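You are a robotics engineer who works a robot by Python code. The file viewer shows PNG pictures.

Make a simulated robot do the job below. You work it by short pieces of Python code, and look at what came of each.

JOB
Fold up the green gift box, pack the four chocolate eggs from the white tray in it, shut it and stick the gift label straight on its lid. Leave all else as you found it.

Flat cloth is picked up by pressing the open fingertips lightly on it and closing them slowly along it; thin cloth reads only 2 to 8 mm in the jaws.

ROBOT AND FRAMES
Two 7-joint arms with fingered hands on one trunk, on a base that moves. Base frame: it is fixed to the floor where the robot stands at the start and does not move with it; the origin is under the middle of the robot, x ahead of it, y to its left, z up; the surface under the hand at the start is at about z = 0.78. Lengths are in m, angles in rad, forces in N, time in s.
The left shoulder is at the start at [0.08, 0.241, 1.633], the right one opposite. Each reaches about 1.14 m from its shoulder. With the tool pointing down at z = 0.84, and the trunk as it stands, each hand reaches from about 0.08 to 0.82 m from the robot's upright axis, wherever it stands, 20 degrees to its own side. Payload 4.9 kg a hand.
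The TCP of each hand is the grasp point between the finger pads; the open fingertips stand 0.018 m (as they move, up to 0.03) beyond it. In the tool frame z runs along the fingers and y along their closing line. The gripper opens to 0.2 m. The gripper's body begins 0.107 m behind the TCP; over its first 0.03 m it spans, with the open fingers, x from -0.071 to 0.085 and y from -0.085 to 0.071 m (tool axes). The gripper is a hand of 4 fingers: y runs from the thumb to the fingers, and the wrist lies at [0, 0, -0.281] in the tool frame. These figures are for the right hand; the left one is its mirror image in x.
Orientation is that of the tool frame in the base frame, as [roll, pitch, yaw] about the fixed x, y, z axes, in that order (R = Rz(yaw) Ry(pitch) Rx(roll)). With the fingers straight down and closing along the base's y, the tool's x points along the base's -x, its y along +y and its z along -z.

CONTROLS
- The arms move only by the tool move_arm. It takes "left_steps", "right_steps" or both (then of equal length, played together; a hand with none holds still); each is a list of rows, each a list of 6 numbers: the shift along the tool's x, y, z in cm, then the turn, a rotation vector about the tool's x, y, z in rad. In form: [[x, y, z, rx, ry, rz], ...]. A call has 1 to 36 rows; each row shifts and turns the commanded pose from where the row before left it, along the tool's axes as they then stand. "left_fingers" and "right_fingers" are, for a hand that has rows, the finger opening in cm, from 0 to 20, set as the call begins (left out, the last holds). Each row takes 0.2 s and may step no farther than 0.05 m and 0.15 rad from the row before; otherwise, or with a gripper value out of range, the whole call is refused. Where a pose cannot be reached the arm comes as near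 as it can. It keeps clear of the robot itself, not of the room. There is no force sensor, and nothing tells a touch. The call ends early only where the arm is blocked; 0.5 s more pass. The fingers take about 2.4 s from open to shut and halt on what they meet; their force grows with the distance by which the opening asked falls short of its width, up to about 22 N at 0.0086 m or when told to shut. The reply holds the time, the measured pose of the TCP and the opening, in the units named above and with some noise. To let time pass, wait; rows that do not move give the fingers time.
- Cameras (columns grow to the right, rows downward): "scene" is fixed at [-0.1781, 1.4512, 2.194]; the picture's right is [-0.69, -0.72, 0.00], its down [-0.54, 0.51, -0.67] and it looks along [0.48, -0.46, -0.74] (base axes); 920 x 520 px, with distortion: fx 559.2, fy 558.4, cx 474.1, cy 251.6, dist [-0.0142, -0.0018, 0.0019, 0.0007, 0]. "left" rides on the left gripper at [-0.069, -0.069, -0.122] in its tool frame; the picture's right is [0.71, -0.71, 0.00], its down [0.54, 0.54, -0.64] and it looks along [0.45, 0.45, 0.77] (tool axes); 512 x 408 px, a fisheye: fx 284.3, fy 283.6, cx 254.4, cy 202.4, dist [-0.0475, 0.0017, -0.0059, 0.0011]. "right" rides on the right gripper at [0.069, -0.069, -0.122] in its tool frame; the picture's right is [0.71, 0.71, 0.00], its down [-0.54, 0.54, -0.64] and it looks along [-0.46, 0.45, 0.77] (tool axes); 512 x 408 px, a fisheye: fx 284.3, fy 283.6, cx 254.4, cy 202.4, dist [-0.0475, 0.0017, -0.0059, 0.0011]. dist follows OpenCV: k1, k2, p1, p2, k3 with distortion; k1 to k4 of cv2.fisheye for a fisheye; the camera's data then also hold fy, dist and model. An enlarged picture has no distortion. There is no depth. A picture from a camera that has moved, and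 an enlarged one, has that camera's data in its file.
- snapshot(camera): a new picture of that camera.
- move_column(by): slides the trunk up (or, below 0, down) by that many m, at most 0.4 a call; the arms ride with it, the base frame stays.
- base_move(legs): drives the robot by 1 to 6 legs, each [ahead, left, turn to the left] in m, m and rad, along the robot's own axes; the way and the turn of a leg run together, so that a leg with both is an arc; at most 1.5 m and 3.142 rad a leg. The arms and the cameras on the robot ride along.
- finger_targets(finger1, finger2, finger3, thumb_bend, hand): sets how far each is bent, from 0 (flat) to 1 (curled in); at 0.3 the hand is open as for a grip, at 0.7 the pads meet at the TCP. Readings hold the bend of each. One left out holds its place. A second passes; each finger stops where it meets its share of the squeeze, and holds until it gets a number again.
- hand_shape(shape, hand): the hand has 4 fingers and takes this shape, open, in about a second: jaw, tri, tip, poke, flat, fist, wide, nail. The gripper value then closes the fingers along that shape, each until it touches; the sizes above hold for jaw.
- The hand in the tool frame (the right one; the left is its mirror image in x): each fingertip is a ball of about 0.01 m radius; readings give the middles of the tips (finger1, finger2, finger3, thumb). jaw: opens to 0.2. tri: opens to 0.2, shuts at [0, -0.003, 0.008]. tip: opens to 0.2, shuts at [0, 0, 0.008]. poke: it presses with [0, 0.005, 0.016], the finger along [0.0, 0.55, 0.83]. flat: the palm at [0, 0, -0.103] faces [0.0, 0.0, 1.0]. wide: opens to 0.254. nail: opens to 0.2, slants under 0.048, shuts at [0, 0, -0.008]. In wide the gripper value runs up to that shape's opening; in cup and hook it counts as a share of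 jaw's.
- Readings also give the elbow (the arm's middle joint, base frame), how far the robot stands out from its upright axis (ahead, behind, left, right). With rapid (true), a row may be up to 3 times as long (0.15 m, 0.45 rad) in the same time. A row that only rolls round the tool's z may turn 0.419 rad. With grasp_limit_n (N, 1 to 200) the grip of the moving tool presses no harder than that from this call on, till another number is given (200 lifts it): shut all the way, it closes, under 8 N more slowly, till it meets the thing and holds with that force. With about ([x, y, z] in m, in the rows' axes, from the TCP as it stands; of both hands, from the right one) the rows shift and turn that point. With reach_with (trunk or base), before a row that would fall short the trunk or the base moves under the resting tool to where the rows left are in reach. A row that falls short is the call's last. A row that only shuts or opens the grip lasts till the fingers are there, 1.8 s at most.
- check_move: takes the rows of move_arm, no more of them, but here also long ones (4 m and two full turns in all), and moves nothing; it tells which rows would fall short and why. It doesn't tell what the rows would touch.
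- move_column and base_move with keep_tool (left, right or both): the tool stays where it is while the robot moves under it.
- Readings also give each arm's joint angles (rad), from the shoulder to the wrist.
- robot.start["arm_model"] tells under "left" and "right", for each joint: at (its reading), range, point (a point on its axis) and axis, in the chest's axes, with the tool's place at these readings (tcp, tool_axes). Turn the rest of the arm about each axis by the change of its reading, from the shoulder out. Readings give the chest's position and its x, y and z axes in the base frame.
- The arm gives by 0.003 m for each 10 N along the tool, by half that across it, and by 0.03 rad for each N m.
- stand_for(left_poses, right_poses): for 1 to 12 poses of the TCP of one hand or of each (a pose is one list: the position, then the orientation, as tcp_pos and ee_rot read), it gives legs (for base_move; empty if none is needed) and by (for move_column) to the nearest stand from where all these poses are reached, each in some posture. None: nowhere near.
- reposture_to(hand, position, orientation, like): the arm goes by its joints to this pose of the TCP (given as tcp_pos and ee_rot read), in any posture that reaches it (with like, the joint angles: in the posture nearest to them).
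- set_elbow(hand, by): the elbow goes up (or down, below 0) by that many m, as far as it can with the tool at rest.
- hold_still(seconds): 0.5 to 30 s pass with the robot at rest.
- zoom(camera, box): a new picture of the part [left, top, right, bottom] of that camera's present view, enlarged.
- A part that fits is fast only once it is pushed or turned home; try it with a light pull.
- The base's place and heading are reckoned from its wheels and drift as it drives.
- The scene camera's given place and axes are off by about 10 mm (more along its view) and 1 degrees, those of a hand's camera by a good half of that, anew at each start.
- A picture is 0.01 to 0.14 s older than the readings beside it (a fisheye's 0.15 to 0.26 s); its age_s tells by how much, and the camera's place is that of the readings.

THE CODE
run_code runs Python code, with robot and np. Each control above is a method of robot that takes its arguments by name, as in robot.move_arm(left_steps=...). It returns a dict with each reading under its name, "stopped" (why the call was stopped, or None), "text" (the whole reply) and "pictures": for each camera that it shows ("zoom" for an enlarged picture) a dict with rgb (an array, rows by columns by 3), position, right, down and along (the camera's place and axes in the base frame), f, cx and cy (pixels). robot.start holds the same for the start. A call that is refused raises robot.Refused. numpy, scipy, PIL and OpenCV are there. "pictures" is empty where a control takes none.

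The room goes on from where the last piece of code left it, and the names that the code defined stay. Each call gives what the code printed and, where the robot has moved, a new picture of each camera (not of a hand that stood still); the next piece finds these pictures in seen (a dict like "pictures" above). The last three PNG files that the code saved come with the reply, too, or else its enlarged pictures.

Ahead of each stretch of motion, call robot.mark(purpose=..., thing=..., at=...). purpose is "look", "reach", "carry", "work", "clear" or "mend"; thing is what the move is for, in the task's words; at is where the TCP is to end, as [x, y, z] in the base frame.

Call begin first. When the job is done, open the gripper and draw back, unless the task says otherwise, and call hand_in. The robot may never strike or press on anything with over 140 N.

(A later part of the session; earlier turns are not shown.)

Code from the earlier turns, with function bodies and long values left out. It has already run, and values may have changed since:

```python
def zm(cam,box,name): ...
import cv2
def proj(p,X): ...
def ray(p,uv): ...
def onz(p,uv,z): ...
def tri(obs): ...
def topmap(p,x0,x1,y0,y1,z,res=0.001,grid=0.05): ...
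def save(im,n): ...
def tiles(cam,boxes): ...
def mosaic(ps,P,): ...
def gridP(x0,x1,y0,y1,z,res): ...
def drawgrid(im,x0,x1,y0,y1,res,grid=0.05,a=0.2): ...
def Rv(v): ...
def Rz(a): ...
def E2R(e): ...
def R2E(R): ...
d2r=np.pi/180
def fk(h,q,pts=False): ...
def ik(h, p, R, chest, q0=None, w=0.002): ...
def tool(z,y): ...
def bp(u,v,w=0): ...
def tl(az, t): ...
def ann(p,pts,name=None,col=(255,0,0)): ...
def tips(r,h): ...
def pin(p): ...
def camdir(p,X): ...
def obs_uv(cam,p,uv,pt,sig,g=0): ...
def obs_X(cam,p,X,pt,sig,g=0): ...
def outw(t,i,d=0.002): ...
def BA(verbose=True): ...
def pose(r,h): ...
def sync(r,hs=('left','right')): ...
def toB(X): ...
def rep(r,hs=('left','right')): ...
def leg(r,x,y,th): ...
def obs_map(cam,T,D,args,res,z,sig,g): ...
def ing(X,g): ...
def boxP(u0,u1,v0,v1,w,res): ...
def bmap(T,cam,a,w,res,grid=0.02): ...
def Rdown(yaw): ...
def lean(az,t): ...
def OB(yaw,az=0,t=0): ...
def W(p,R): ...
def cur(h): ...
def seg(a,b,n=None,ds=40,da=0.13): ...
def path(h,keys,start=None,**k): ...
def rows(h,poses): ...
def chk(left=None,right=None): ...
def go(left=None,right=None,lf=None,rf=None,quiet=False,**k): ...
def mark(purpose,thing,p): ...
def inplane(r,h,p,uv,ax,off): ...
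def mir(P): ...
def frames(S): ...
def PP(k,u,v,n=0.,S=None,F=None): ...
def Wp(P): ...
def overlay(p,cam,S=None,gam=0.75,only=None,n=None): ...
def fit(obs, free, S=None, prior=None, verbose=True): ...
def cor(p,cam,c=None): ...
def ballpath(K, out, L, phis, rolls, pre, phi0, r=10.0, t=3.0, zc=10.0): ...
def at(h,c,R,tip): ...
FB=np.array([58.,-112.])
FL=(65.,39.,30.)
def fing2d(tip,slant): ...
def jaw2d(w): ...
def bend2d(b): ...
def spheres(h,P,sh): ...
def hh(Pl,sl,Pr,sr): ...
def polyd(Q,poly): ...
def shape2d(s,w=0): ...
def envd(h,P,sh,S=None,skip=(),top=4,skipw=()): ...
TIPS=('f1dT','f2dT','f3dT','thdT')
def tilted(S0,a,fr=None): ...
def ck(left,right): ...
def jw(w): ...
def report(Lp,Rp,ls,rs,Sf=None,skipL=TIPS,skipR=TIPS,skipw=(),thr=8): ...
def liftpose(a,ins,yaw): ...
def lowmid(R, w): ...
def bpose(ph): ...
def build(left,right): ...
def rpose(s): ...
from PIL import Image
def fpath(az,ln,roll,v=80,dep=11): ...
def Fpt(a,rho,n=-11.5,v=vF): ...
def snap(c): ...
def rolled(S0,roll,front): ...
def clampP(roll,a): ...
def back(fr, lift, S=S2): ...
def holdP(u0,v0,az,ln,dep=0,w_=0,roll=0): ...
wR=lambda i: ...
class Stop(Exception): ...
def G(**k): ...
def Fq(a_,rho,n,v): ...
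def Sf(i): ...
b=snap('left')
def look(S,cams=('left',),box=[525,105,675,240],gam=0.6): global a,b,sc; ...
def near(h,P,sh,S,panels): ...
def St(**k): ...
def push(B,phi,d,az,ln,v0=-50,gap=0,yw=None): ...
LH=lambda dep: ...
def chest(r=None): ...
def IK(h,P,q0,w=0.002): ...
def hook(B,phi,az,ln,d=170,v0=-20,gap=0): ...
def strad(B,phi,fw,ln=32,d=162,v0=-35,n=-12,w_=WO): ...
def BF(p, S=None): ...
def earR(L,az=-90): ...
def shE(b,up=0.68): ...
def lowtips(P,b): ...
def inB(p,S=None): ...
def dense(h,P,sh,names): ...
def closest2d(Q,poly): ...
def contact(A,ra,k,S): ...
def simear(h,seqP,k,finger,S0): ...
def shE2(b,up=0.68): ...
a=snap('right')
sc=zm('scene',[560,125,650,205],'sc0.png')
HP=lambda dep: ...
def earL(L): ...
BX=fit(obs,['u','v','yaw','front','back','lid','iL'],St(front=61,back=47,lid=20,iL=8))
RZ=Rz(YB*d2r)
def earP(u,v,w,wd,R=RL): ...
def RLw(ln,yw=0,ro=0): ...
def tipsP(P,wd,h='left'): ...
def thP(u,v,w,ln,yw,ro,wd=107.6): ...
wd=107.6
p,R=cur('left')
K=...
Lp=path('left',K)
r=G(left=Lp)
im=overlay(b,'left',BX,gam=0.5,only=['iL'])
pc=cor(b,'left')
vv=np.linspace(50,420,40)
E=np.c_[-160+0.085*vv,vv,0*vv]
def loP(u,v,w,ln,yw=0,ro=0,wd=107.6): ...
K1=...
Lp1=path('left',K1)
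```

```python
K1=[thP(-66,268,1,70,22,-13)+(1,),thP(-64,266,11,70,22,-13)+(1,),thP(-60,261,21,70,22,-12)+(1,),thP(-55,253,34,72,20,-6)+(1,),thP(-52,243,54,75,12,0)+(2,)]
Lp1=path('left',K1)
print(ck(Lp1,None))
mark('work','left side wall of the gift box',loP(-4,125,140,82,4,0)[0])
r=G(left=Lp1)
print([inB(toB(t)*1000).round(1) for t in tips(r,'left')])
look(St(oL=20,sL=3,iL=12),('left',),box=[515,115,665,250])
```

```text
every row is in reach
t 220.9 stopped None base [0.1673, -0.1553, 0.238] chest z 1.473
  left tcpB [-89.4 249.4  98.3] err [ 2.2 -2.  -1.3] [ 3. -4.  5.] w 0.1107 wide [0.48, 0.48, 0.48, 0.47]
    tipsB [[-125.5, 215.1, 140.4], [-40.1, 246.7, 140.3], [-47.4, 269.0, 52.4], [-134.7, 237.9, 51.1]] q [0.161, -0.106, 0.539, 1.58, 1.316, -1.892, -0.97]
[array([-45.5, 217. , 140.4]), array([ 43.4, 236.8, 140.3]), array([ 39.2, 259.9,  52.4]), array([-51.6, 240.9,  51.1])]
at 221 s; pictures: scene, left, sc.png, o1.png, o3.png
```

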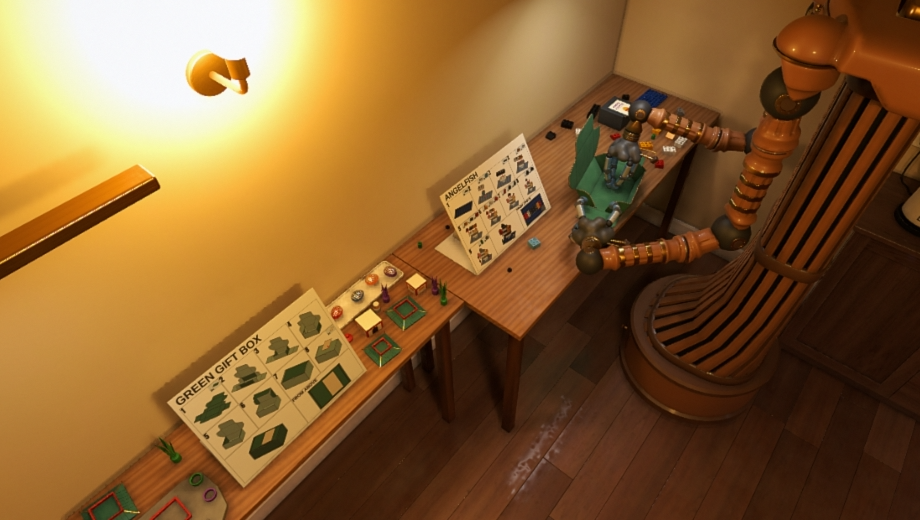

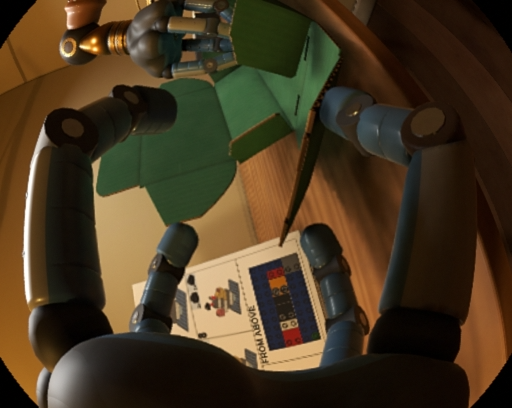

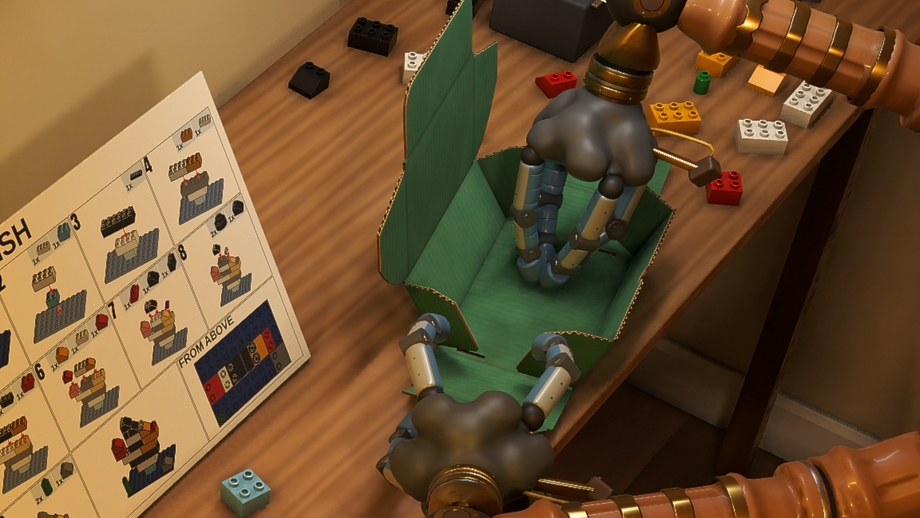

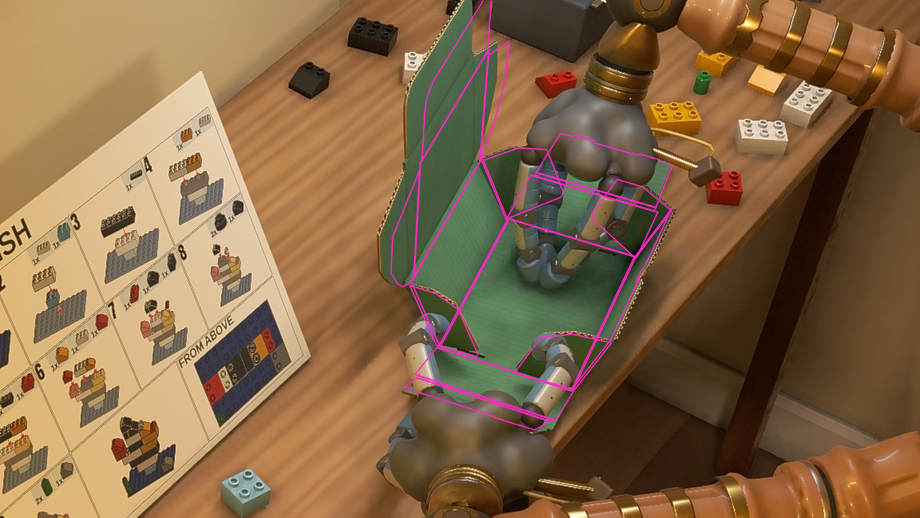

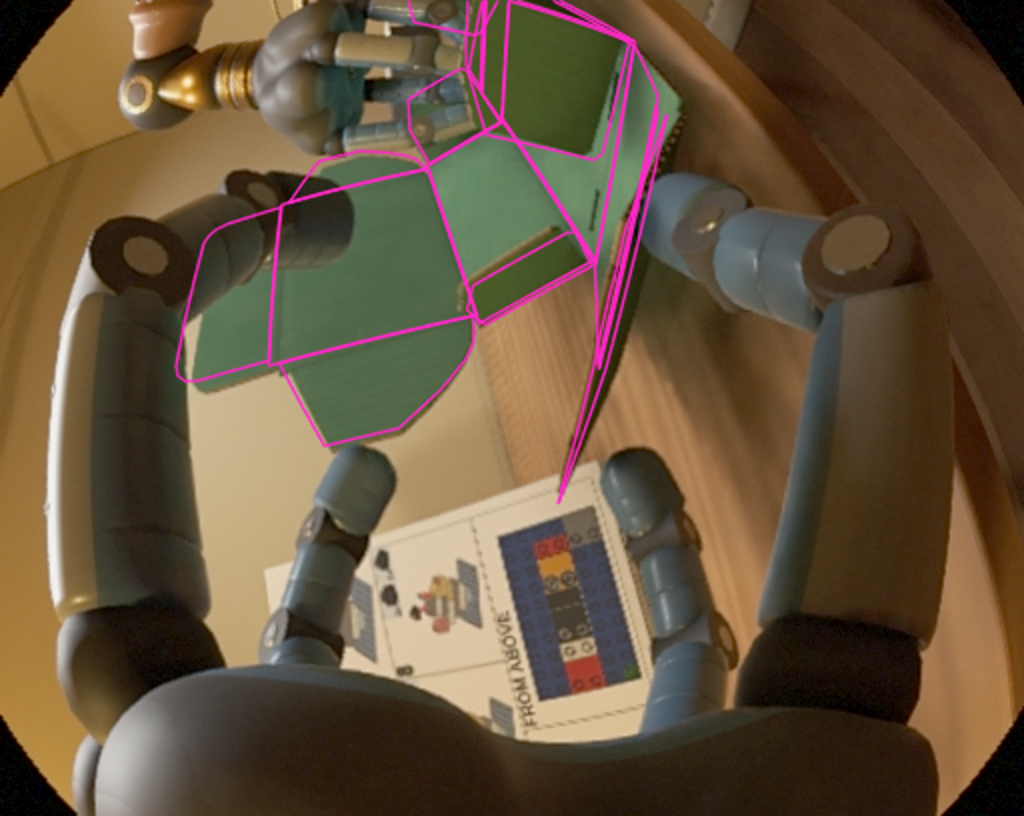

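```python
obs=[('left',b,(682/2,100/2),'oL',(-67.5,186.5,0)),('left',b,(561/2,493/2),'iL',(60.5,269,0)),('scene',sc,(404,390),'iL',(60.5,269,0))]
S1=fit(obs,['oL','iL'],St(oL=13,sL=10,iL=18))
from scipy.optimize import minimize
def chain(t):
    a0,a1,a2=np.cumsum(t)*d2r; P=[np.array([108,1.5])]
    for L_,a_ in ((78.5,a0),(6.5,a1),(78,a2)): P.append(P[-1]+L_*np.array([np.cos(a_),np.sin(a_)]))
    return np.array(P)
def sdist(t,c):  # signed distance of a point to the wall line (+ outside)
    P=chain(t); best=None
    for i in range(3):
        d=P[i+1]-P[i]; L_=np.linalg.norm(d); d/=L_; s=np.clip((c-P[i])@d,0,L_); q=c-P[i]-s*d; D=np.linalg.norm(q); sg=np.sign(q@np.array([d[1],-d[0]]))
        if best is None or D<abs(best[0])-1e-9: best=(D*sg,i,s)
    return best
def simwall(Ps,wds,t0,rest=(0,0,8),kk=(1.06,1,1),pl=0.5,h='left',verbose=True):
    t=np.array(t0,float); rest=np.array(rest,float); out=[]; sg=1 if h=='left' else -1
    for n,(P,wd_) in enumerate(zip(Ps,wds)):
        T=tipsP(P,wd_,h); T[:,1]*=sg; o=np.argsort(-T[:,1]*P_dummy+T[:,2]*0) if False else None
        lo=T[[2,3]]; up=T[[0,1]]
        cs=[c[1:] for c in lo]+[c[1:] for c in up if sdist(t,c[1:])[0]>0]
        E=lambda x: (np.array(kk)*(x-rest)**2).sum()/100+0.3*max(x[0]-45,0)**2/100+20*max(x[0]-92,0)**2/100
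        s=minimize(E,t,constraints=[dict(type='ineq',fun=(lambda x,c=c: sdist(x,c)[0]-11.5)) for c in cs],method='SLSQP',bounds=[(x-25,x+25) for x in t])
        t=s.x; rest=np.maximum(rest,pl*(t-10)); out.append(t.copy())
        if verbose:
            S=St(oL=t[0],sL=t[1],iL=t[2]) if h=='left' else St(oR=t[0],sR=t[1],iR=t[2])
            f=lambda c:tuple(np.round(sdist(t,c[1:])).astype(int).tolist())
            print(n,t.round(0),'dir',round(t.sum()),'lo',lo.mean(0)[1:].round(0),f(lo[1]),'up',up.mean(0)[1:].round(0),f(up[0]),[e for e in envd(h,P,jw(wd_),S,TIPS,3) if e[0]<5])
    return out
K2=[loP(-4,218,78,80,8,0)+(2,),loP(-4,185,103,83,6,0)+(2,),loP(-4,150,112,84,4,0)+(2,),loP(-4,132,95,82,2,0)+(2,),loP(-4,125,72,70,0,0)+(2,),loP(-4,121,55,52,0,0)+(3,),loP(-4,120,48,28,0,0)+(4,)]
Lp2=path('left',K2)
o=simwall(Lp2,[108]*len(Lp2),(13,10,18))
```

```text
{'oL': 14.2, 'iL': 15.1} res [0.7 1.4 1.2]
0 [22. 11. 17.] dir 50 lo [235.  66.] (12, 2, 50) up [216. 154.] (-66, 2, 78) []
1 [31. 11. 18.] dir 60 lo [218.  78.] (12, 2, 43) up [202. 167.] (-58, 2, 78) []
2 [39. 13. 19.] dir 71 lo [202.  90.] (12, 2, 40) up [188. 180.] (-51, 2, 78) []
3 [47. 16. 21.] dir 84 lo [185. 103.] (12, 2, 40) up [174. 193.] (-51, 2, 78) []
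4 [54. 20. 22.] dir 96 lo [168. 107.] (11, 2, 35) up [157. 197.] (49, 2, 78) []
5 [60. 25. 25.] dir 110 lo [150. 112.] (12, 2, 34) up [141. 202.] (55, 2, 78) [(4.9, 'thd', 'iL')]
6 [69. 24. 21.] dir 114 lo [141. 103.] (12, 2, 19) up [130. 193.] (47, 2, 78) [(4.8, 'thd', 'iL')]
7 [79. 17. 13.] dir 110 lo [132.  95.] (11, 2, 6) up [119. 184.] (34, 2, 78) [(3.0, 'f3d', 'eBL')]
8 [84. 10.  9.] dir 103 lo [129.  83.] (12, 1, 3) up [107. 171.] (12, 2, 78) [(-6.3, 'f3d', 'eBL'), (2.9, 'thd', 'eFL')]
9 [86.  7.  8.] dir 101 lo [125.  72.] (12, 0, 72) up [ 94. 157.] (-6, 2, 73) [(-11.8, 'f2d', 'iL'), (-11.7, 'f3d', 'eBL'), (1.2, 'thd', 'eFL')]
10 [86.  7.  8.] dir 101 lo [124.  66.] (11, 0, 65) up [ 84. 147.] (-16, 2, 65) [(-11.5, 'f3d', 'eBL'), (-11.0, 'f1d', 'iL'), (0.7, 'thd', 'eFL')]
11 [87.  7.  8.] dir 102 lo [123.  60.] (11, 0, 59) up [ 75. 137.] (-25, 2, 57) [(-11.7, 'f3d', 'eBL'), (-7.9, 'f2m', 'iL'), (-0.1, 'thd', 'eFL')]
12 [88.  7.  8.] dir 104 lo [121.  55.] (11, 0, 54) up [ 65. 126.] (-34, 2, 49) [(-12.0, 'f3d', 'eBL'), (-7.2, 'f2m', 'iL'), (-1.1, 'thd', 'eFL')]
13 [88.  7.  8.] dir 103 lo [121.  53.] (12, 0, 52) up [ 58. 118.] (-43, 2, 42) [(-11.9, 'f3d', 'eBL'), (-3.4, 'f2m', 'iL'), (-1.0, 'thd', 'eFL')]
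14 [88.  7.  8.] dir 103 lo [121.  51.] (11, 0, 50) up [ 52. 109.] (-52, 2, 35) [(-12.0, 'f3d', 'eBL'), (-1.3, 'thd', 'eFL'), (1.7, 'f2p', 'iL')]
15 [88.  7.  8.] dir 104 lo [121.  49.] (11, 0, 48) up [ 46. 100.] (-59, 2, 28) [(-12.0, 'f3d', 'eBL'), (-2.0, 'thd', 'eFL'), (2.3, 'f2p', 'iL')]
16 [89.  7.  8.] dir 105 lo [120.  48.] (11, 0, 47) up [40. 90.] (-65, 2, 21) [(-12.0, 'f3d', 'eBL'), (-3.2, 'thd', 'eFL'), (2.2, 'f2p', 'iL')]
at 221 s; pictures: none, as the robot has not moved
```

```python
K2=[loP(-4,218,78,80,8,0)+(2,),loP(-4,185,103,83,6,0)+(1,),loP(-4,150,112,85,4,0)+(1,),loP(-4,132,95,86,2,0)+(1,),loP(-4,124,72,86,0,0)+(1,),loP(-4,120,50,83,0,0)+(2,)]
Lp2=path('left',K2)
K3=[loP(-4,120,47,55,0,0)+(4,),loP(-4,120,46,26,0,0)+(4,)]
Lp3=path('left',K3,start=Lp2[-1])
BX.update(eFL=90,eBL=90,lid=21,front=70)
o=simwall(Lp2+Lp3,[108]*len(Lp2+Lp3),(13,10,18))
print(ck(Lp2+Lp3,None))
for P in (Lp2+Lp3)[::3]: print(hh(P,jw(108),cur('right'),jw(0)),IK('left',P,r['left_joint angles'])[0])
```

```text
0 [22. 11. 17.] dir 50 lo [235.  66.] (12, 2, 50) up [216. 154.] (-66, 2, 78) []
1 [31. 11. 18.] dir 60 lo [218.  78.] (12, 2, 43) up [202. 167.] (-58, 2, 78) []
2 [46. 17. 22.] dir 85 lo [185. 103.] (12, 2, 40) up [174. 193.] (-51, 2, 78) []
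3 [59. 25. 27.] dir 111 lo [150. 112.] (12, 2, 35) up [142. 202.] (57, 2, 78) [(4.6, 'thd', 'iL')]
4 [79. 18. 14.] dir 111 lo [132.  95.] (11, 2, 6) up [126. 185.] (41, 2, 78) [(4.8, 'thd', 'iL'), (4.8, 'thd', 'sL')]
5 [86.  8.  8.] dir 102 lo [124.  72.] (12, 0, 71) up [118. 162.] (21, 2, 73) []
6 [88.  8.  8.] dir 104 lo [122.  61.] (11, 0, 60) up [113. 151.] (18, 2, 62) []
7 [89.  8.  8.] dir 106 lo [120.  50.] (11, 0, 49) up [109. 140.] (15, 2, 51) []
8 [89. 12. 13.] dir 114 lo [120.  48.] (11, 0, 47) up [ 98. 136.] (11, 2, 49) []
9 [89. 19. 19.] dir 127 lo [120.  47.] (11, 0, 46) up [ 88. 132.] (12, 2, 48) []
10 [89. 26. 24.] dir 139 lo [120.  47.] (11, 0, 45) up [ 78. 126.] (12, 2, 48) []
11 [89. 31. 29.] dir 150 lo [120.  47.] (12, 0, 46) up [ 68. 121.] (12, 2, 50) []
12 [88. 38. 35.] dir 162 lo [121.  46.] (12, 0, 45) up [ 60. 113.] (11, 2, 53) []
13 [88. 44. 40.] dir 172 lo [121.  45.] (12, 0, 44) up [ 52. 104.] (12, 2, 56) []
14 [88. 48. 44.] dir 181 lo [121.  45.] (12, 0, 44) up [45. 95.] (12, 2, 60) []
15 [89. 52. 48.] dir 189 lo [120.  46.] (12, 0, 45) up [39. 86.] (11, 2, 64) []
every row is in reach
(209.0, 'f1dT', 'f1p') [ 0.15 -0.09  0.52  1.57  1.35 -1.91 -0.95]
(140.9, 'thdT', 'f1p') [ 0.07 -0.11  0.41  1.61  1.5  -1.85 -0.87]
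(112.9, 'thdT', 'f1p') [ 0.03 -0.06  0.39  1.45  1.44 -1.85 -0.99]
(87.4, 'f1dT', 'f1p') [-0.   -0.11  0.34  1.64  1.23 -1.76 -0.89]
(57.2, 'f1dT', 'f1p') [-0.08 -0.14  0.26  1.87  0.88 -1.71 -0.69]
(32.4, 'f1dT', 'f1p') [-0.21 -0.11  0.15  1.97  0.47 -1.76 -0.49]
at 221 s; pictures: scene
```

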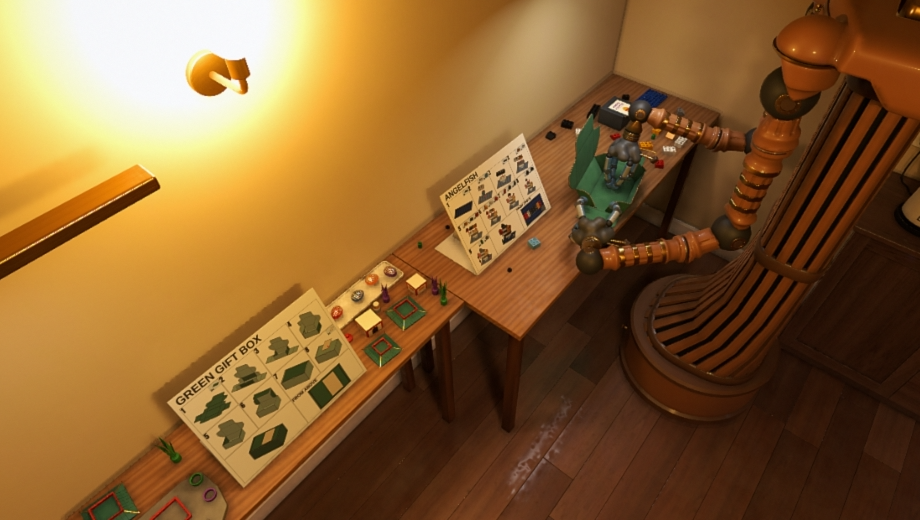

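```python
Lp2b=Lp2+path('left',[loP(-4,120,48,70,0,0)+(2,)],start=Lp2[-1])
mark('work','left side wall of the gift box',Lp2b[-1][0])
r=G(left=Lp2b)
print([inB(toB(t)*1000).round(1) for t in tips(r,'left')])
look(St(oL=89,sL=19,iL=19),('left','right'),box=[515,115,665,250])
```

```text
t 223.4 stopped None base [0.1674, -0.1553, 0.238] chest z 1.4731
  left tcpB [-68.8 115.6  92. ] err [ 1.5 -1.1 -1.1] [ 3. -2. -2.] w 0.1099 wide [0.48, 0.48, 0.48, 0.48]
    tipsB [[-110.8, 86.2, 132.3], [-20.6, 98.8, 132.0], [-23.7, 129.5, 44.2], [-115.3, 117.8, 45.8]] q [0.012, -0.113, 0.34, 1.639, 1.243, -1.763, -0.901]
[array([-48.2,  87.3, 132.3]), array([ 42.8,  87.7, 132. ]), array([ 43.8, 118.6,  44.2]), array([-48.5, 119.2,  45.8])]
at 223 s; pictures: scene, left, o1.png, o3.png, o2.png
```

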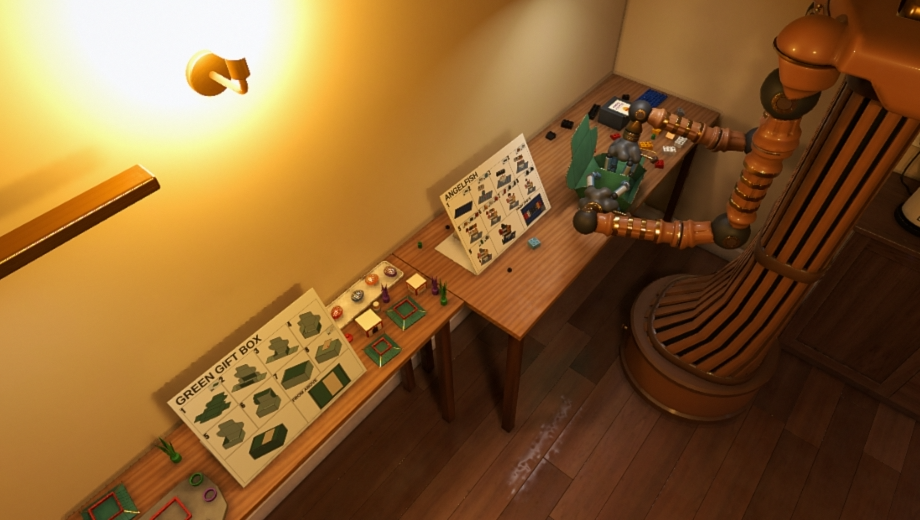

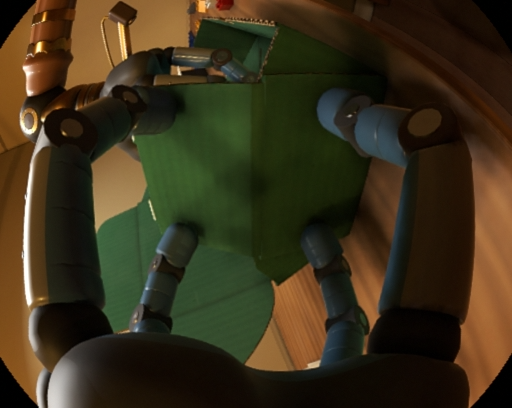

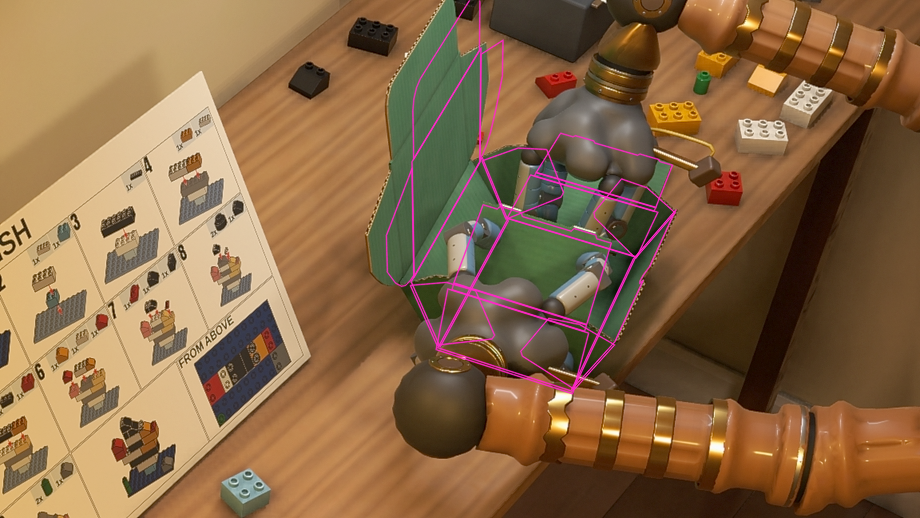

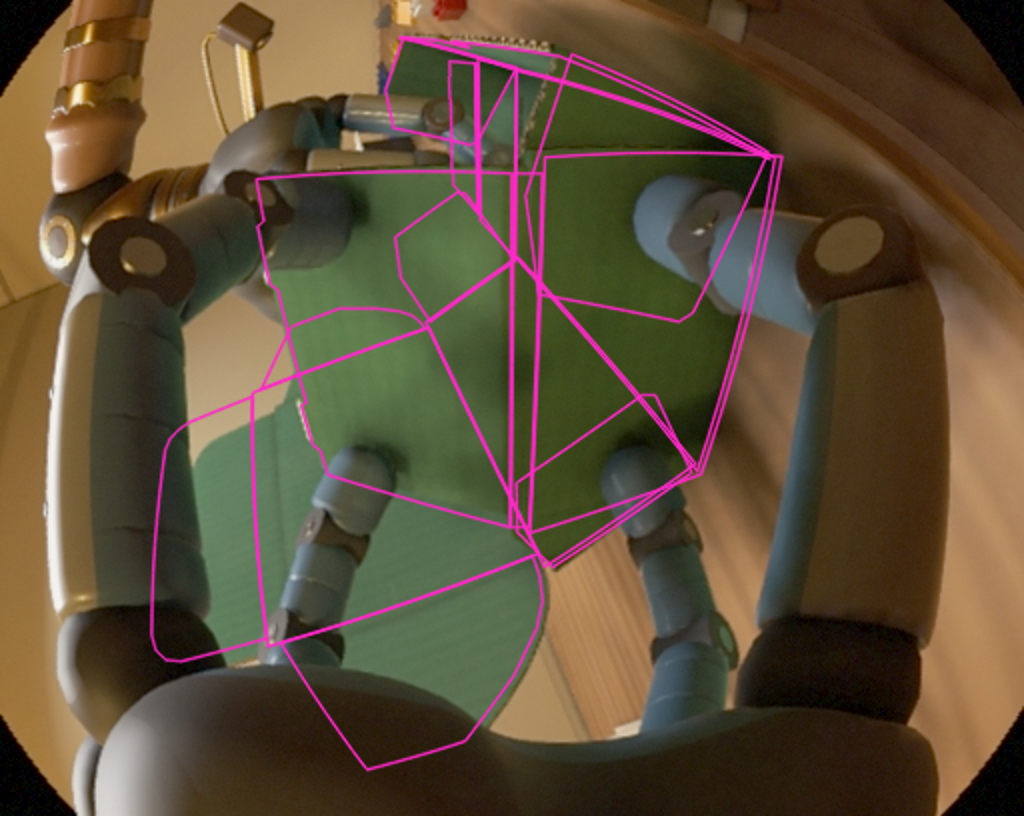

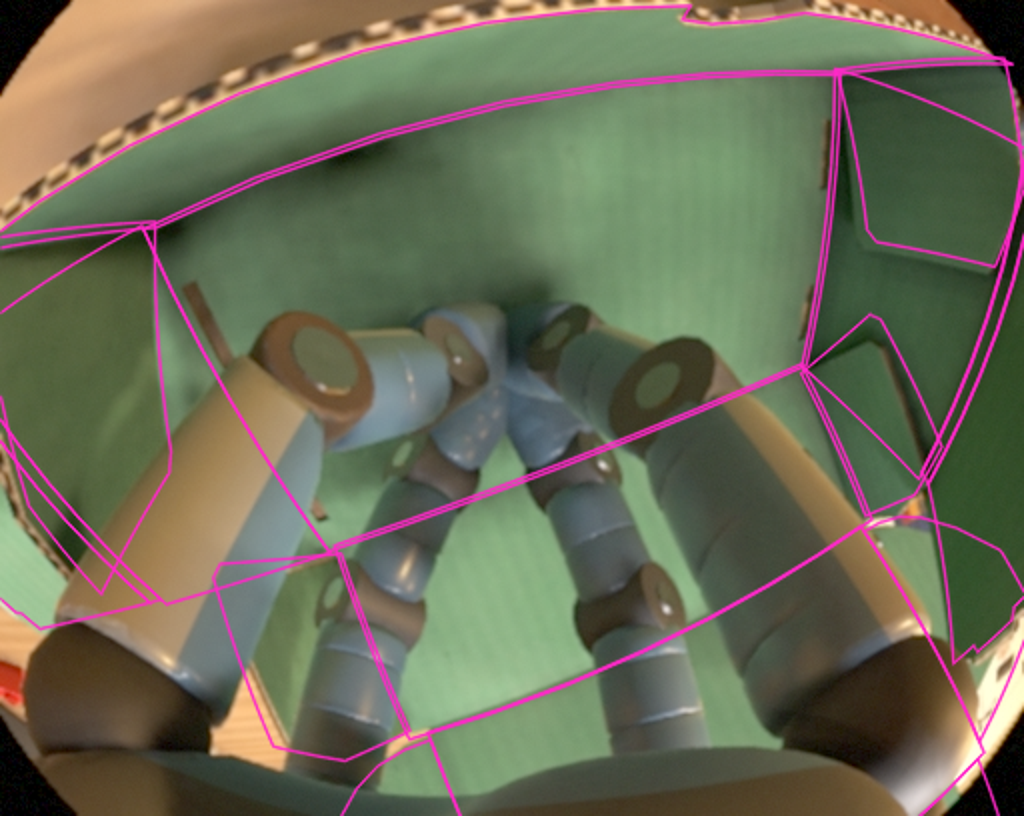

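```python
BX.update(front=74,back=58,lid=17,oL=89,sL=19,iL=19,eFL=90,eBL=90)
for ln in (60,52,44,36,28):
    Lp=path('left',[loP(-4,120,47,ln,0,0)]); print(ln,hh(Lp[-1],jw(108),cur('right'),jw(0)),ck(Lp,None))
print(FB,FL,[np.round(x,0).tolist() for x in bend2d(1.0)],[np.round(x,0).tolist() for x in bend2d(0.45)],[np.round(x,0).tolist() for x in bend2d(0.18)])
def RC(ln,yw=0,ro=0): return RZ@Rz(yw*d2r)@OB(ro,-90,ln)
def clP(u,v,w,ln=75,yw=0,ro=0): return at('right',BF((u,v,w)),RC(ln,yw,ro),np.array([0,0,12.]))
shC=lambda f2,th,f1=0.45,f3=1.0:[bend2d(f1),bend2d(f2),bend2d(f3),bend2d(th)]
qr=r['right_joint angles']
for P in (clP(0,-92,47),clP(0,-130,50),clP(0,-170,60)):
    print(IK('right',P,qr),envd('right',P,shC(0.18,0.28),BX,(),6))
S=St(front=90,back=90)
print(envd('right',clP(0,-92,47),shC(0.41,0.41),S,(),8))
```

```text
60 (73.5, 'f1dT', 'f1p') every row is in reach
52 (62.2, 'f1dT', 'f1p') every row is in reach
44 (51.8, 'f1dT', 'f1p') every row is in reach
36 (42.2, 'f1dT', 'f1p') every row is in reach
28 (34.5, 'f1dT', 'f1p') every row is in reach
[  58. -112.] (65.0, 39.0, 30.0) [[58.0, -112.0], [36.0, -51.0], [-1.0, -39.0], [-26.0, -56.0]] [[58.0, -112.0], [76.0, -50.0], [82.0, -11.0], [68.0, 16.0]] [[58.0, -112.0], [102.0, -64.0], [115.0, -28.0], [124.0, 1.0]]
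(array([ 0.8 ,  0.15, -0.7 ,  1.22,  1.35, -1.75, -0.3 ]), np.float64(0.0), np.float64(0.0), array([-390., -313.,  258.])) [(6.6, 'f3p', 'iR'), (7.3, 'f2d', 'back'), (7.7, 'f2d', 'eBR'), (8.5, 'f2m', 'dR'), (9.5, 'f3p', 'sR'), (9.6, 'f3p', 'table')]
(array([ 0.81,  0.19, -0.66,  1.18,  1.35, -1.81, -0.32]), np.float64(0.0), np.float64(0.0), array([-380., -326.,  262.])) [(-4.5, 'palm', 'BRICK'), (9.6, 'f3p', 'iR'), (12.6, 'f3p', 'table'), (16.2, 'f3p', 'sR'), (18.4, 'f3p', 'oR'), (21.1, 'f2d', 'dR')]
(array([ 0.83,  0.22, -0.62,  1.16,  1.35, -1.87, -0.33]), np.float64(0.0), np.float64(0.0), array([-371., -341.,  267.])) [(-3.4, 'f3p', 'BRICK'), (22.6, 'f3p', 'iR'), (22.6, 'f3p', 'table'), (36.3, 'wrist', 'DISP'), (37.8, 'f2dT', 'dR'), (47.5, 'f3p', 'sR')]
[(0.9, 'f2dT', 'back'), (0.9, 'thdT', 'front'), (1.5, 'f3m', 'eBR'), (4.2, 'f3m', 'eFR'), (6.6, 'f3p', 'iR'), (9.5, 'f3p', 'sR'), (9.6, 'f3p', 'table'), (10.8, 'f3p', 'oR')]
at 223 s; pictures: scene
```

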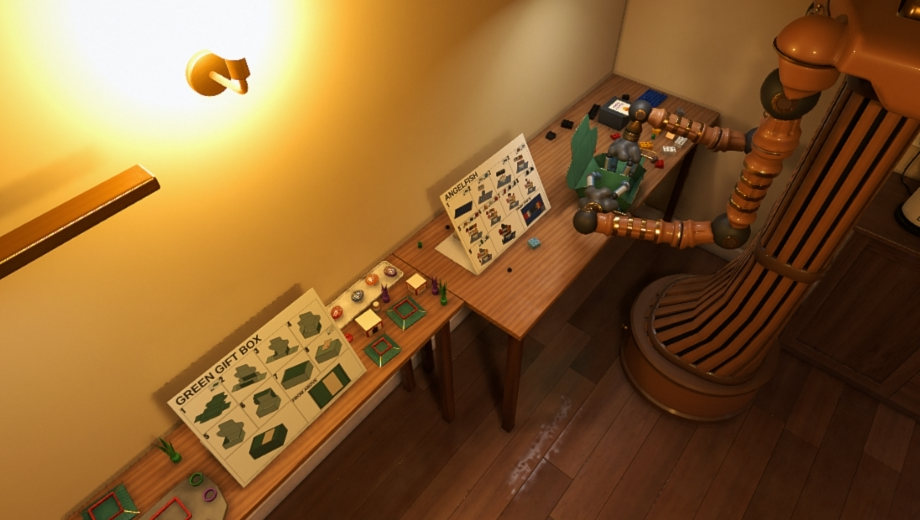

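```python
Lp=path('left',[loP(-3,120.5,57,35,0,0,wd=80)+(6,)])
print(tipsP(Lp[-1],80),ck(Lp,None))
mark('work','left inner wall of the gift box',Lp[-1][0])
r=G(left=Lp,lf=8.0)
print([inB(toB(t)*1000).round(1) for t in tips(r,'left')])
look(St(oL=89,sL=45,iL=42),('left','right'),box=[515,115,665,250])
```

```text
[[-38.4  62.6  97.6]
 [ 32.4  62.6  97.6]
 [ 32.4 120.5  57. ]
 [-38.4 120.5  57. ]] every row is in reach
t 225.1 stopped None base [0.1673, -0.1553, 0.238] chest z 1.4747
  left tcpB [-64.5 100.7  85.7] err [ 2.7 -0.4  1.9] [-10.  -9.  -5.] w 0.081 wide [0.53, 0.54, 0.54, 0.54]
    tipsB [[-94.8, 60.2, 100.1], [-26.8, 70.5, 100.6], [-31.6, 129.0, 59.5], [-103.1, 119.6, 58.5]] q [-0.133, -0.133, 0.215, 1.967, 0.663, -1.751, -0.592]
[array([-35.9,  59.4, 100.1]), array([ 32.8,  60.5, 100.6]), array([ 36. , 119.1,  59.5]), array([-36.2, 119.4,  58.5])]
at 225 s; pictures: scene, left, o1.png, o3.png, o2.png
```

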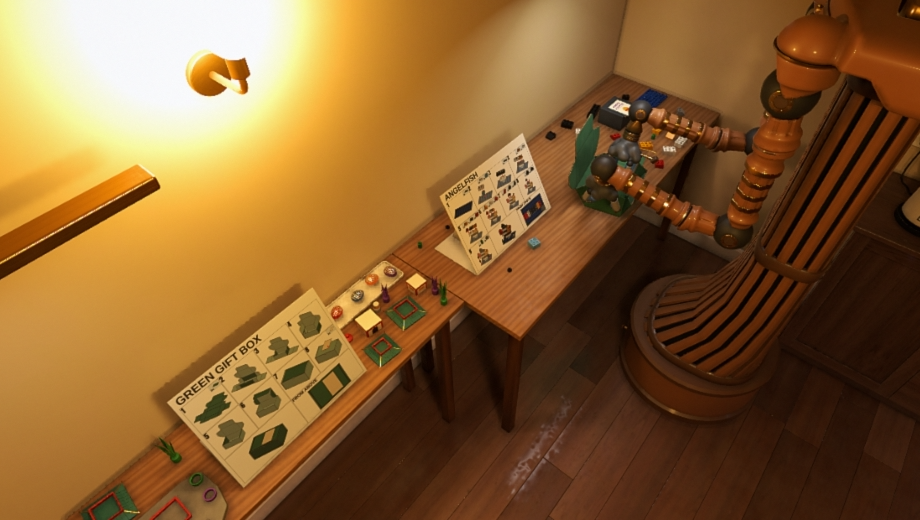

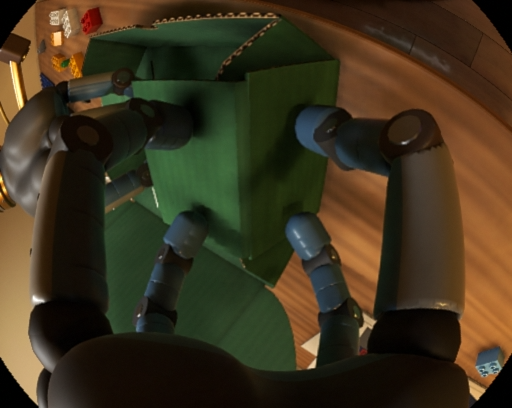

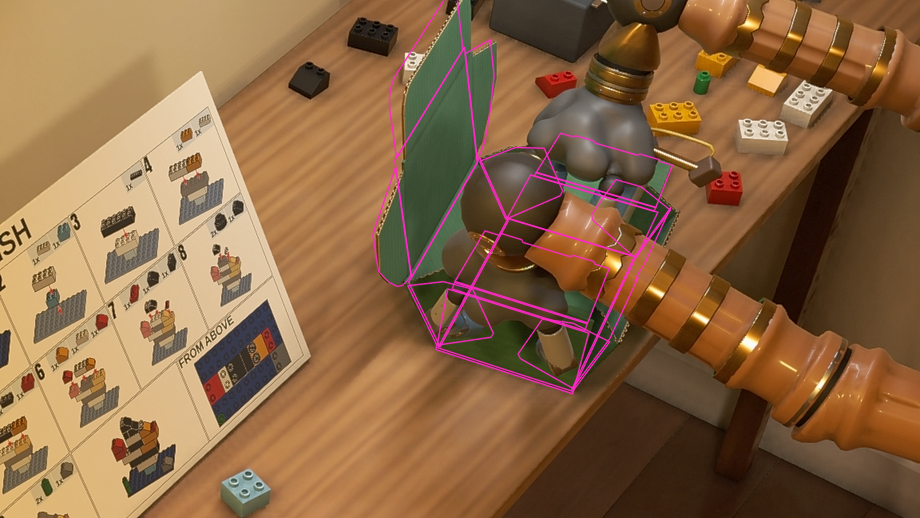

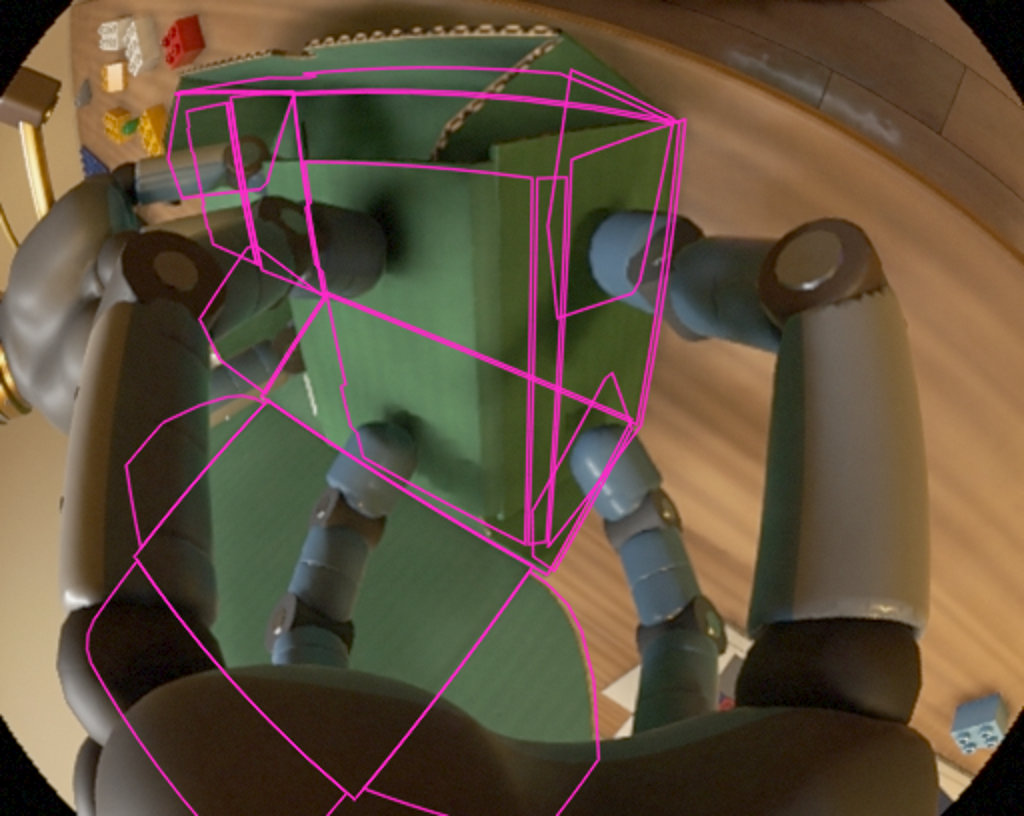

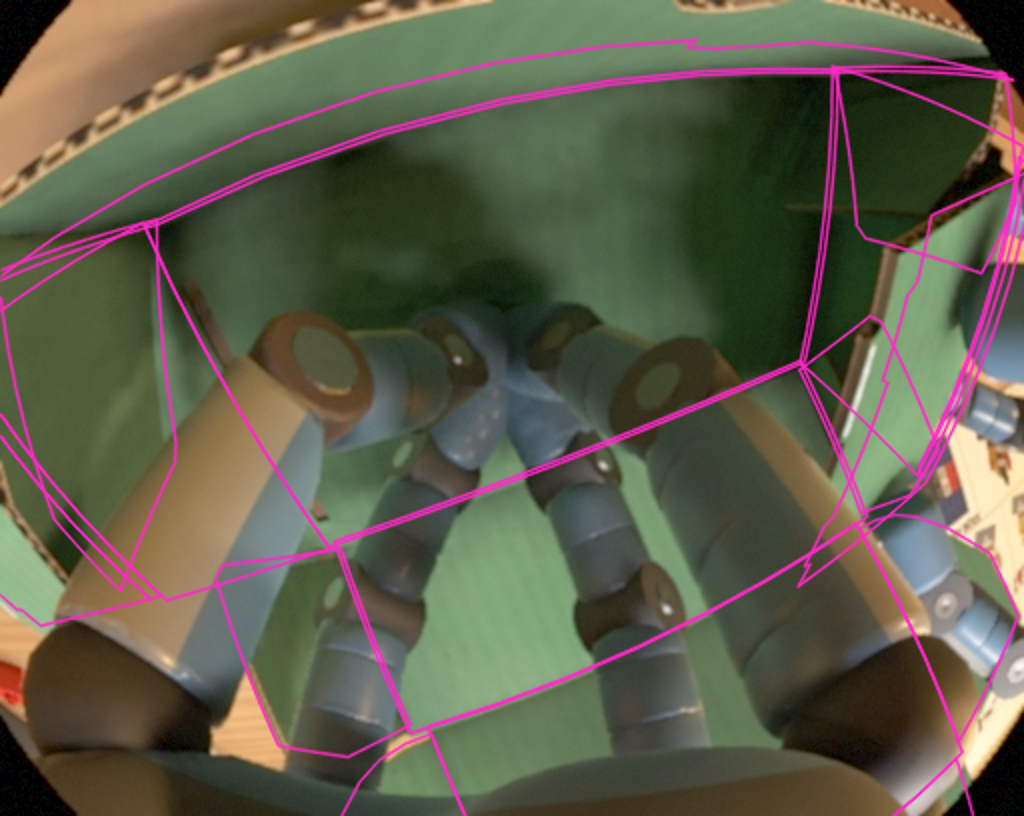

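```python
obs=[('left',b,(495/2,146/2),'oL',(-67.5,186.5,-1.5)),('left',b,(471/2,164/2),'iL',(-63.5,193,-1.5)),('left',b,(560/2,33/2),'front',(-143.5,105,0)),('left',b,(452/2,126/2),'eFL',(-139.5,142,0)),
('left',b,(550/2,574/2),'back',(144.5,105,0)),('scene',sc,(680,212),'front',(-143.5,-105,0)),('right',a,(790/2,207/2),'eFL',(-74,167,0)),('right',a,(893/2,247/2),'iL',(-60.5,269,-1.5)),('scene',sc,(497,40),'dR',(243,-166.5,0))]
S1=fit(obs,['oL','sL','iL','front','back','eFL','lid'],St(oL=99,sL=35,iL=35,front=65,eFL=115))
look(S1,('left','right'),box=[515,115,665,250])
```

```text
{'oL': 104.9, 'sL': -5.3, 'iL': 72.7, 'front': 67.4, 'back': 56.7, 'eFL': 135.0, 'lid': 24.2} res [0.7 0.6 1.6 1.7 0.8 0.6 1.4 1.  0.5]
at 225 s; pictures: o1.png, o3.png, o2.png
```

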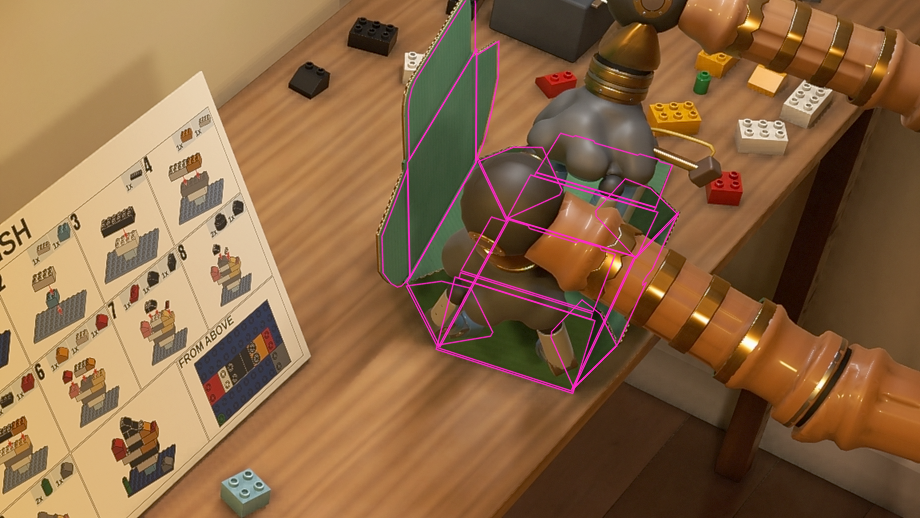

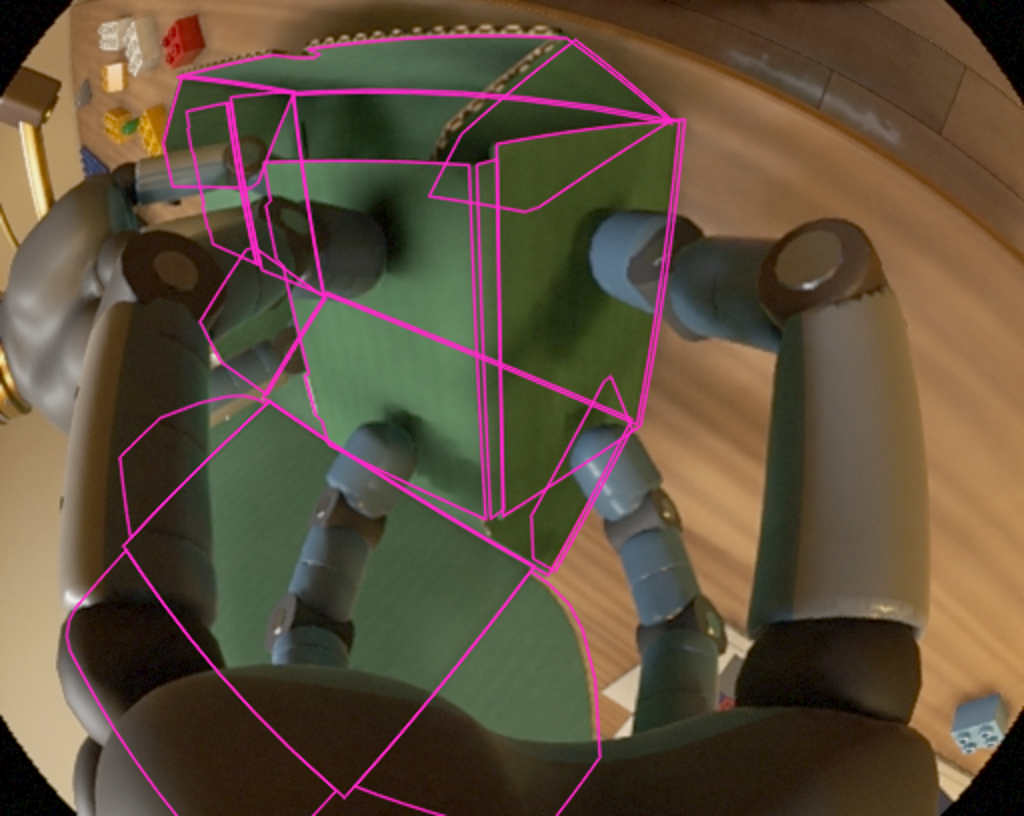

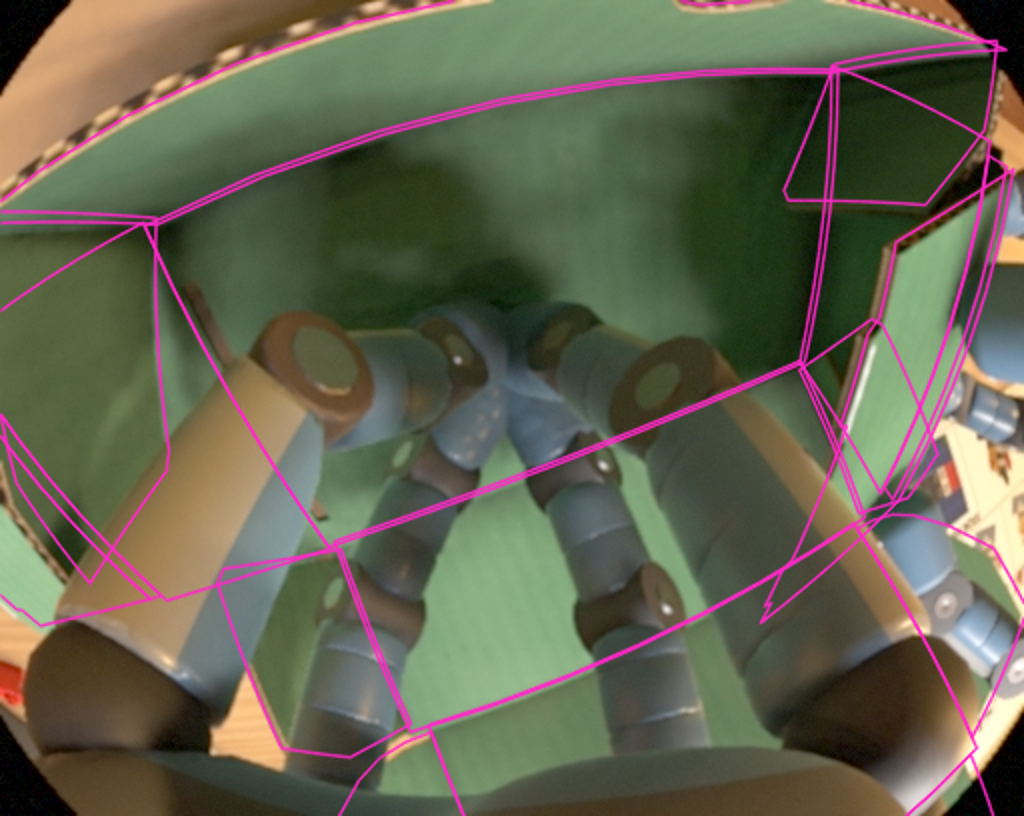

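```python
BX.update(front=68,back=57,lid=22,oL=91,sL=35,iL=52,eFL=92,eBL=92)
Lp=path('left',[loP(-3,121,57,42,0,0,wd=66)+(3,)])
p,R=cur('right')
Rp=[(p,R)]*3+path('right',[(p-R[:,2]*30,R,1),(p-R[:,2]*75,Rz(-4*d2r)@R,1),(p-R[:,2]*120,Rz(-10*d2r)@R,1)])
print(tipsP(Lp[-1],66),inB(Rp[-1][0]))
report(Lp,Rp,jw(66),jw(0),BX,skipL=TIPS,skipR=TIPS,skipw=('base',))
print(ck(Lp,Rp))
K=[clP(0,-150,135,42,10,0)+(3,),clP(0,-196,118,62,2,0)+(3,),clP(0,-186,92,72,0,0)+(2,),clP(0,-150,70,74,0,0)+(2,)]
Rp2=path('right',K,start=Rp[-1])
def shT(i):
    t=1.0+0.2*(i+1); d=0.165*t
    return [bend2d(max(0.45,0.7-d)),bend2d(max(0.18,0.7-d)),bend2d(min(1,0.7+d)),bend2d(max(0.28,0.7-d))]
report([Lp[-1]],Rp2,jw(66),shT,BX,skipL=TIPS,skipR=(),thr=14,skipw=('oL','iL','sL','eFL','eBL'))
print(ck(Lp,Rp+Rp2))
```

```text
[[-33.4  75.8  97.7]
 [ 27.4  75.8  97.7]
 [ 27.4 121.   57. ]
 [-33.4 121.   57. ]] [ -4.79489282 -74.14461431 131.19910309]
0 [('L', 4.7, 'f2d', 'iL'), ('L', 5.8, 'thd', 'oL'), ('R', -2.0, 'f3dT', 'table')]
1 [('L', 5.8, 'f1d', 'iL'), ('L', 7.4, 'f3d', 'oL'), ('R', -2.0, 'f3dT', 'table')]
2 [('L', 6.8, 'f1d', 'iL'), ('R', -2.0, 'f3dT', 'table')]
3 [('L', 6.8, 'f1d', 'iL')]
4 [('L', 6.8, 'f1d', 'iL')]
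5 [('L', 6.8, 'f1d', 'iL')]
rows 6
every row is in reach
9 [('R', 10.8, 'f3p', 'BRICK')]
rows 10
every row is in reach
at 225 s; pictures: scene
```

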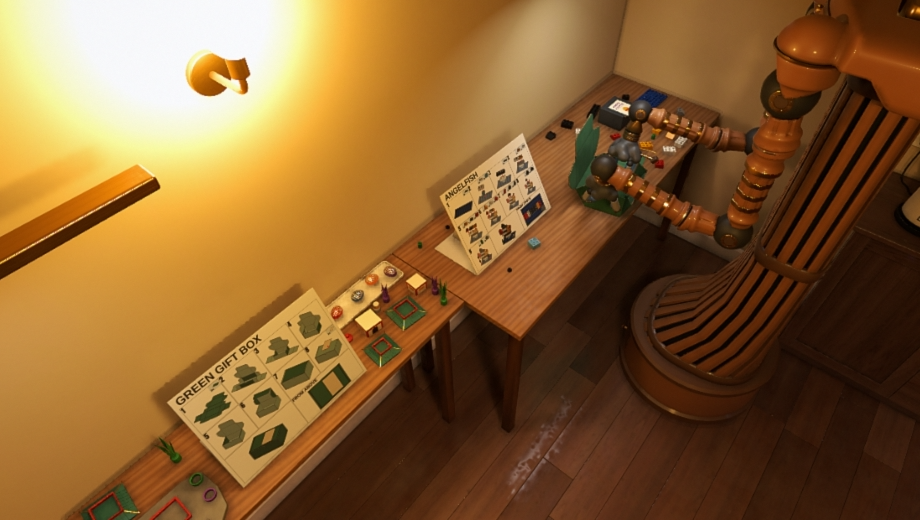

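```python
mark('reach','front and back walls of the gift box',clP(0,-92,47)[0])
r=G(left=Lp,right=Rp,lf=6.6)
print([inB(toB(t)*1000).round(1) for t in tips(r,'left')])
look(BX,('left','right'),box=[515,115,665,250])
```

```text
t 226.9 stopped None base [0.1674, -0.1552, 0.238] chest z 1.4737
  left tcpB [-64.3 107.   86.2] err [ 3.8 -1.6  2.9] [ -8. -10.   6.] w 0.0668 wide [0.57, 0.57, 0.62, 0.58]
    tipsB [[-89.7, 76.1, 103.0], [-32.4, 82.1, 103.5], [-42.9, 124.1, 66.4], [-91.9, 118.1, 64.8]] q [-0.093, -0.147, 0.248, 1.923, 0.791, -1.728, -0.658]
  right tcpB [-47.8 -68.  131.1] err [-1.8 -0.1 -0.1] [ 2.  0. -0.] w 0.0 wide [0.7, 0.69, 0.7, 0.7]
    tipsB [[-52.2, -58.3, 124.2], [-38.7, -60.9, 124.4], [-41.9, -71.9, 120.4], [-55.1, -70.3, 121.1]] q [0.728, -0.042, -0.942, 2.063, 0.297, -1.871, -0.243]
[array([-28.7,  74.4, 103. ]), array([ 28.9,  72.8, 103.5]), array([ 24.1, 115.8,  66.4]), array([-25.2, 116.4,  64.8])]
at 227 s; pictures: scene, right, left, o1.png, o3.png, o2.png
```

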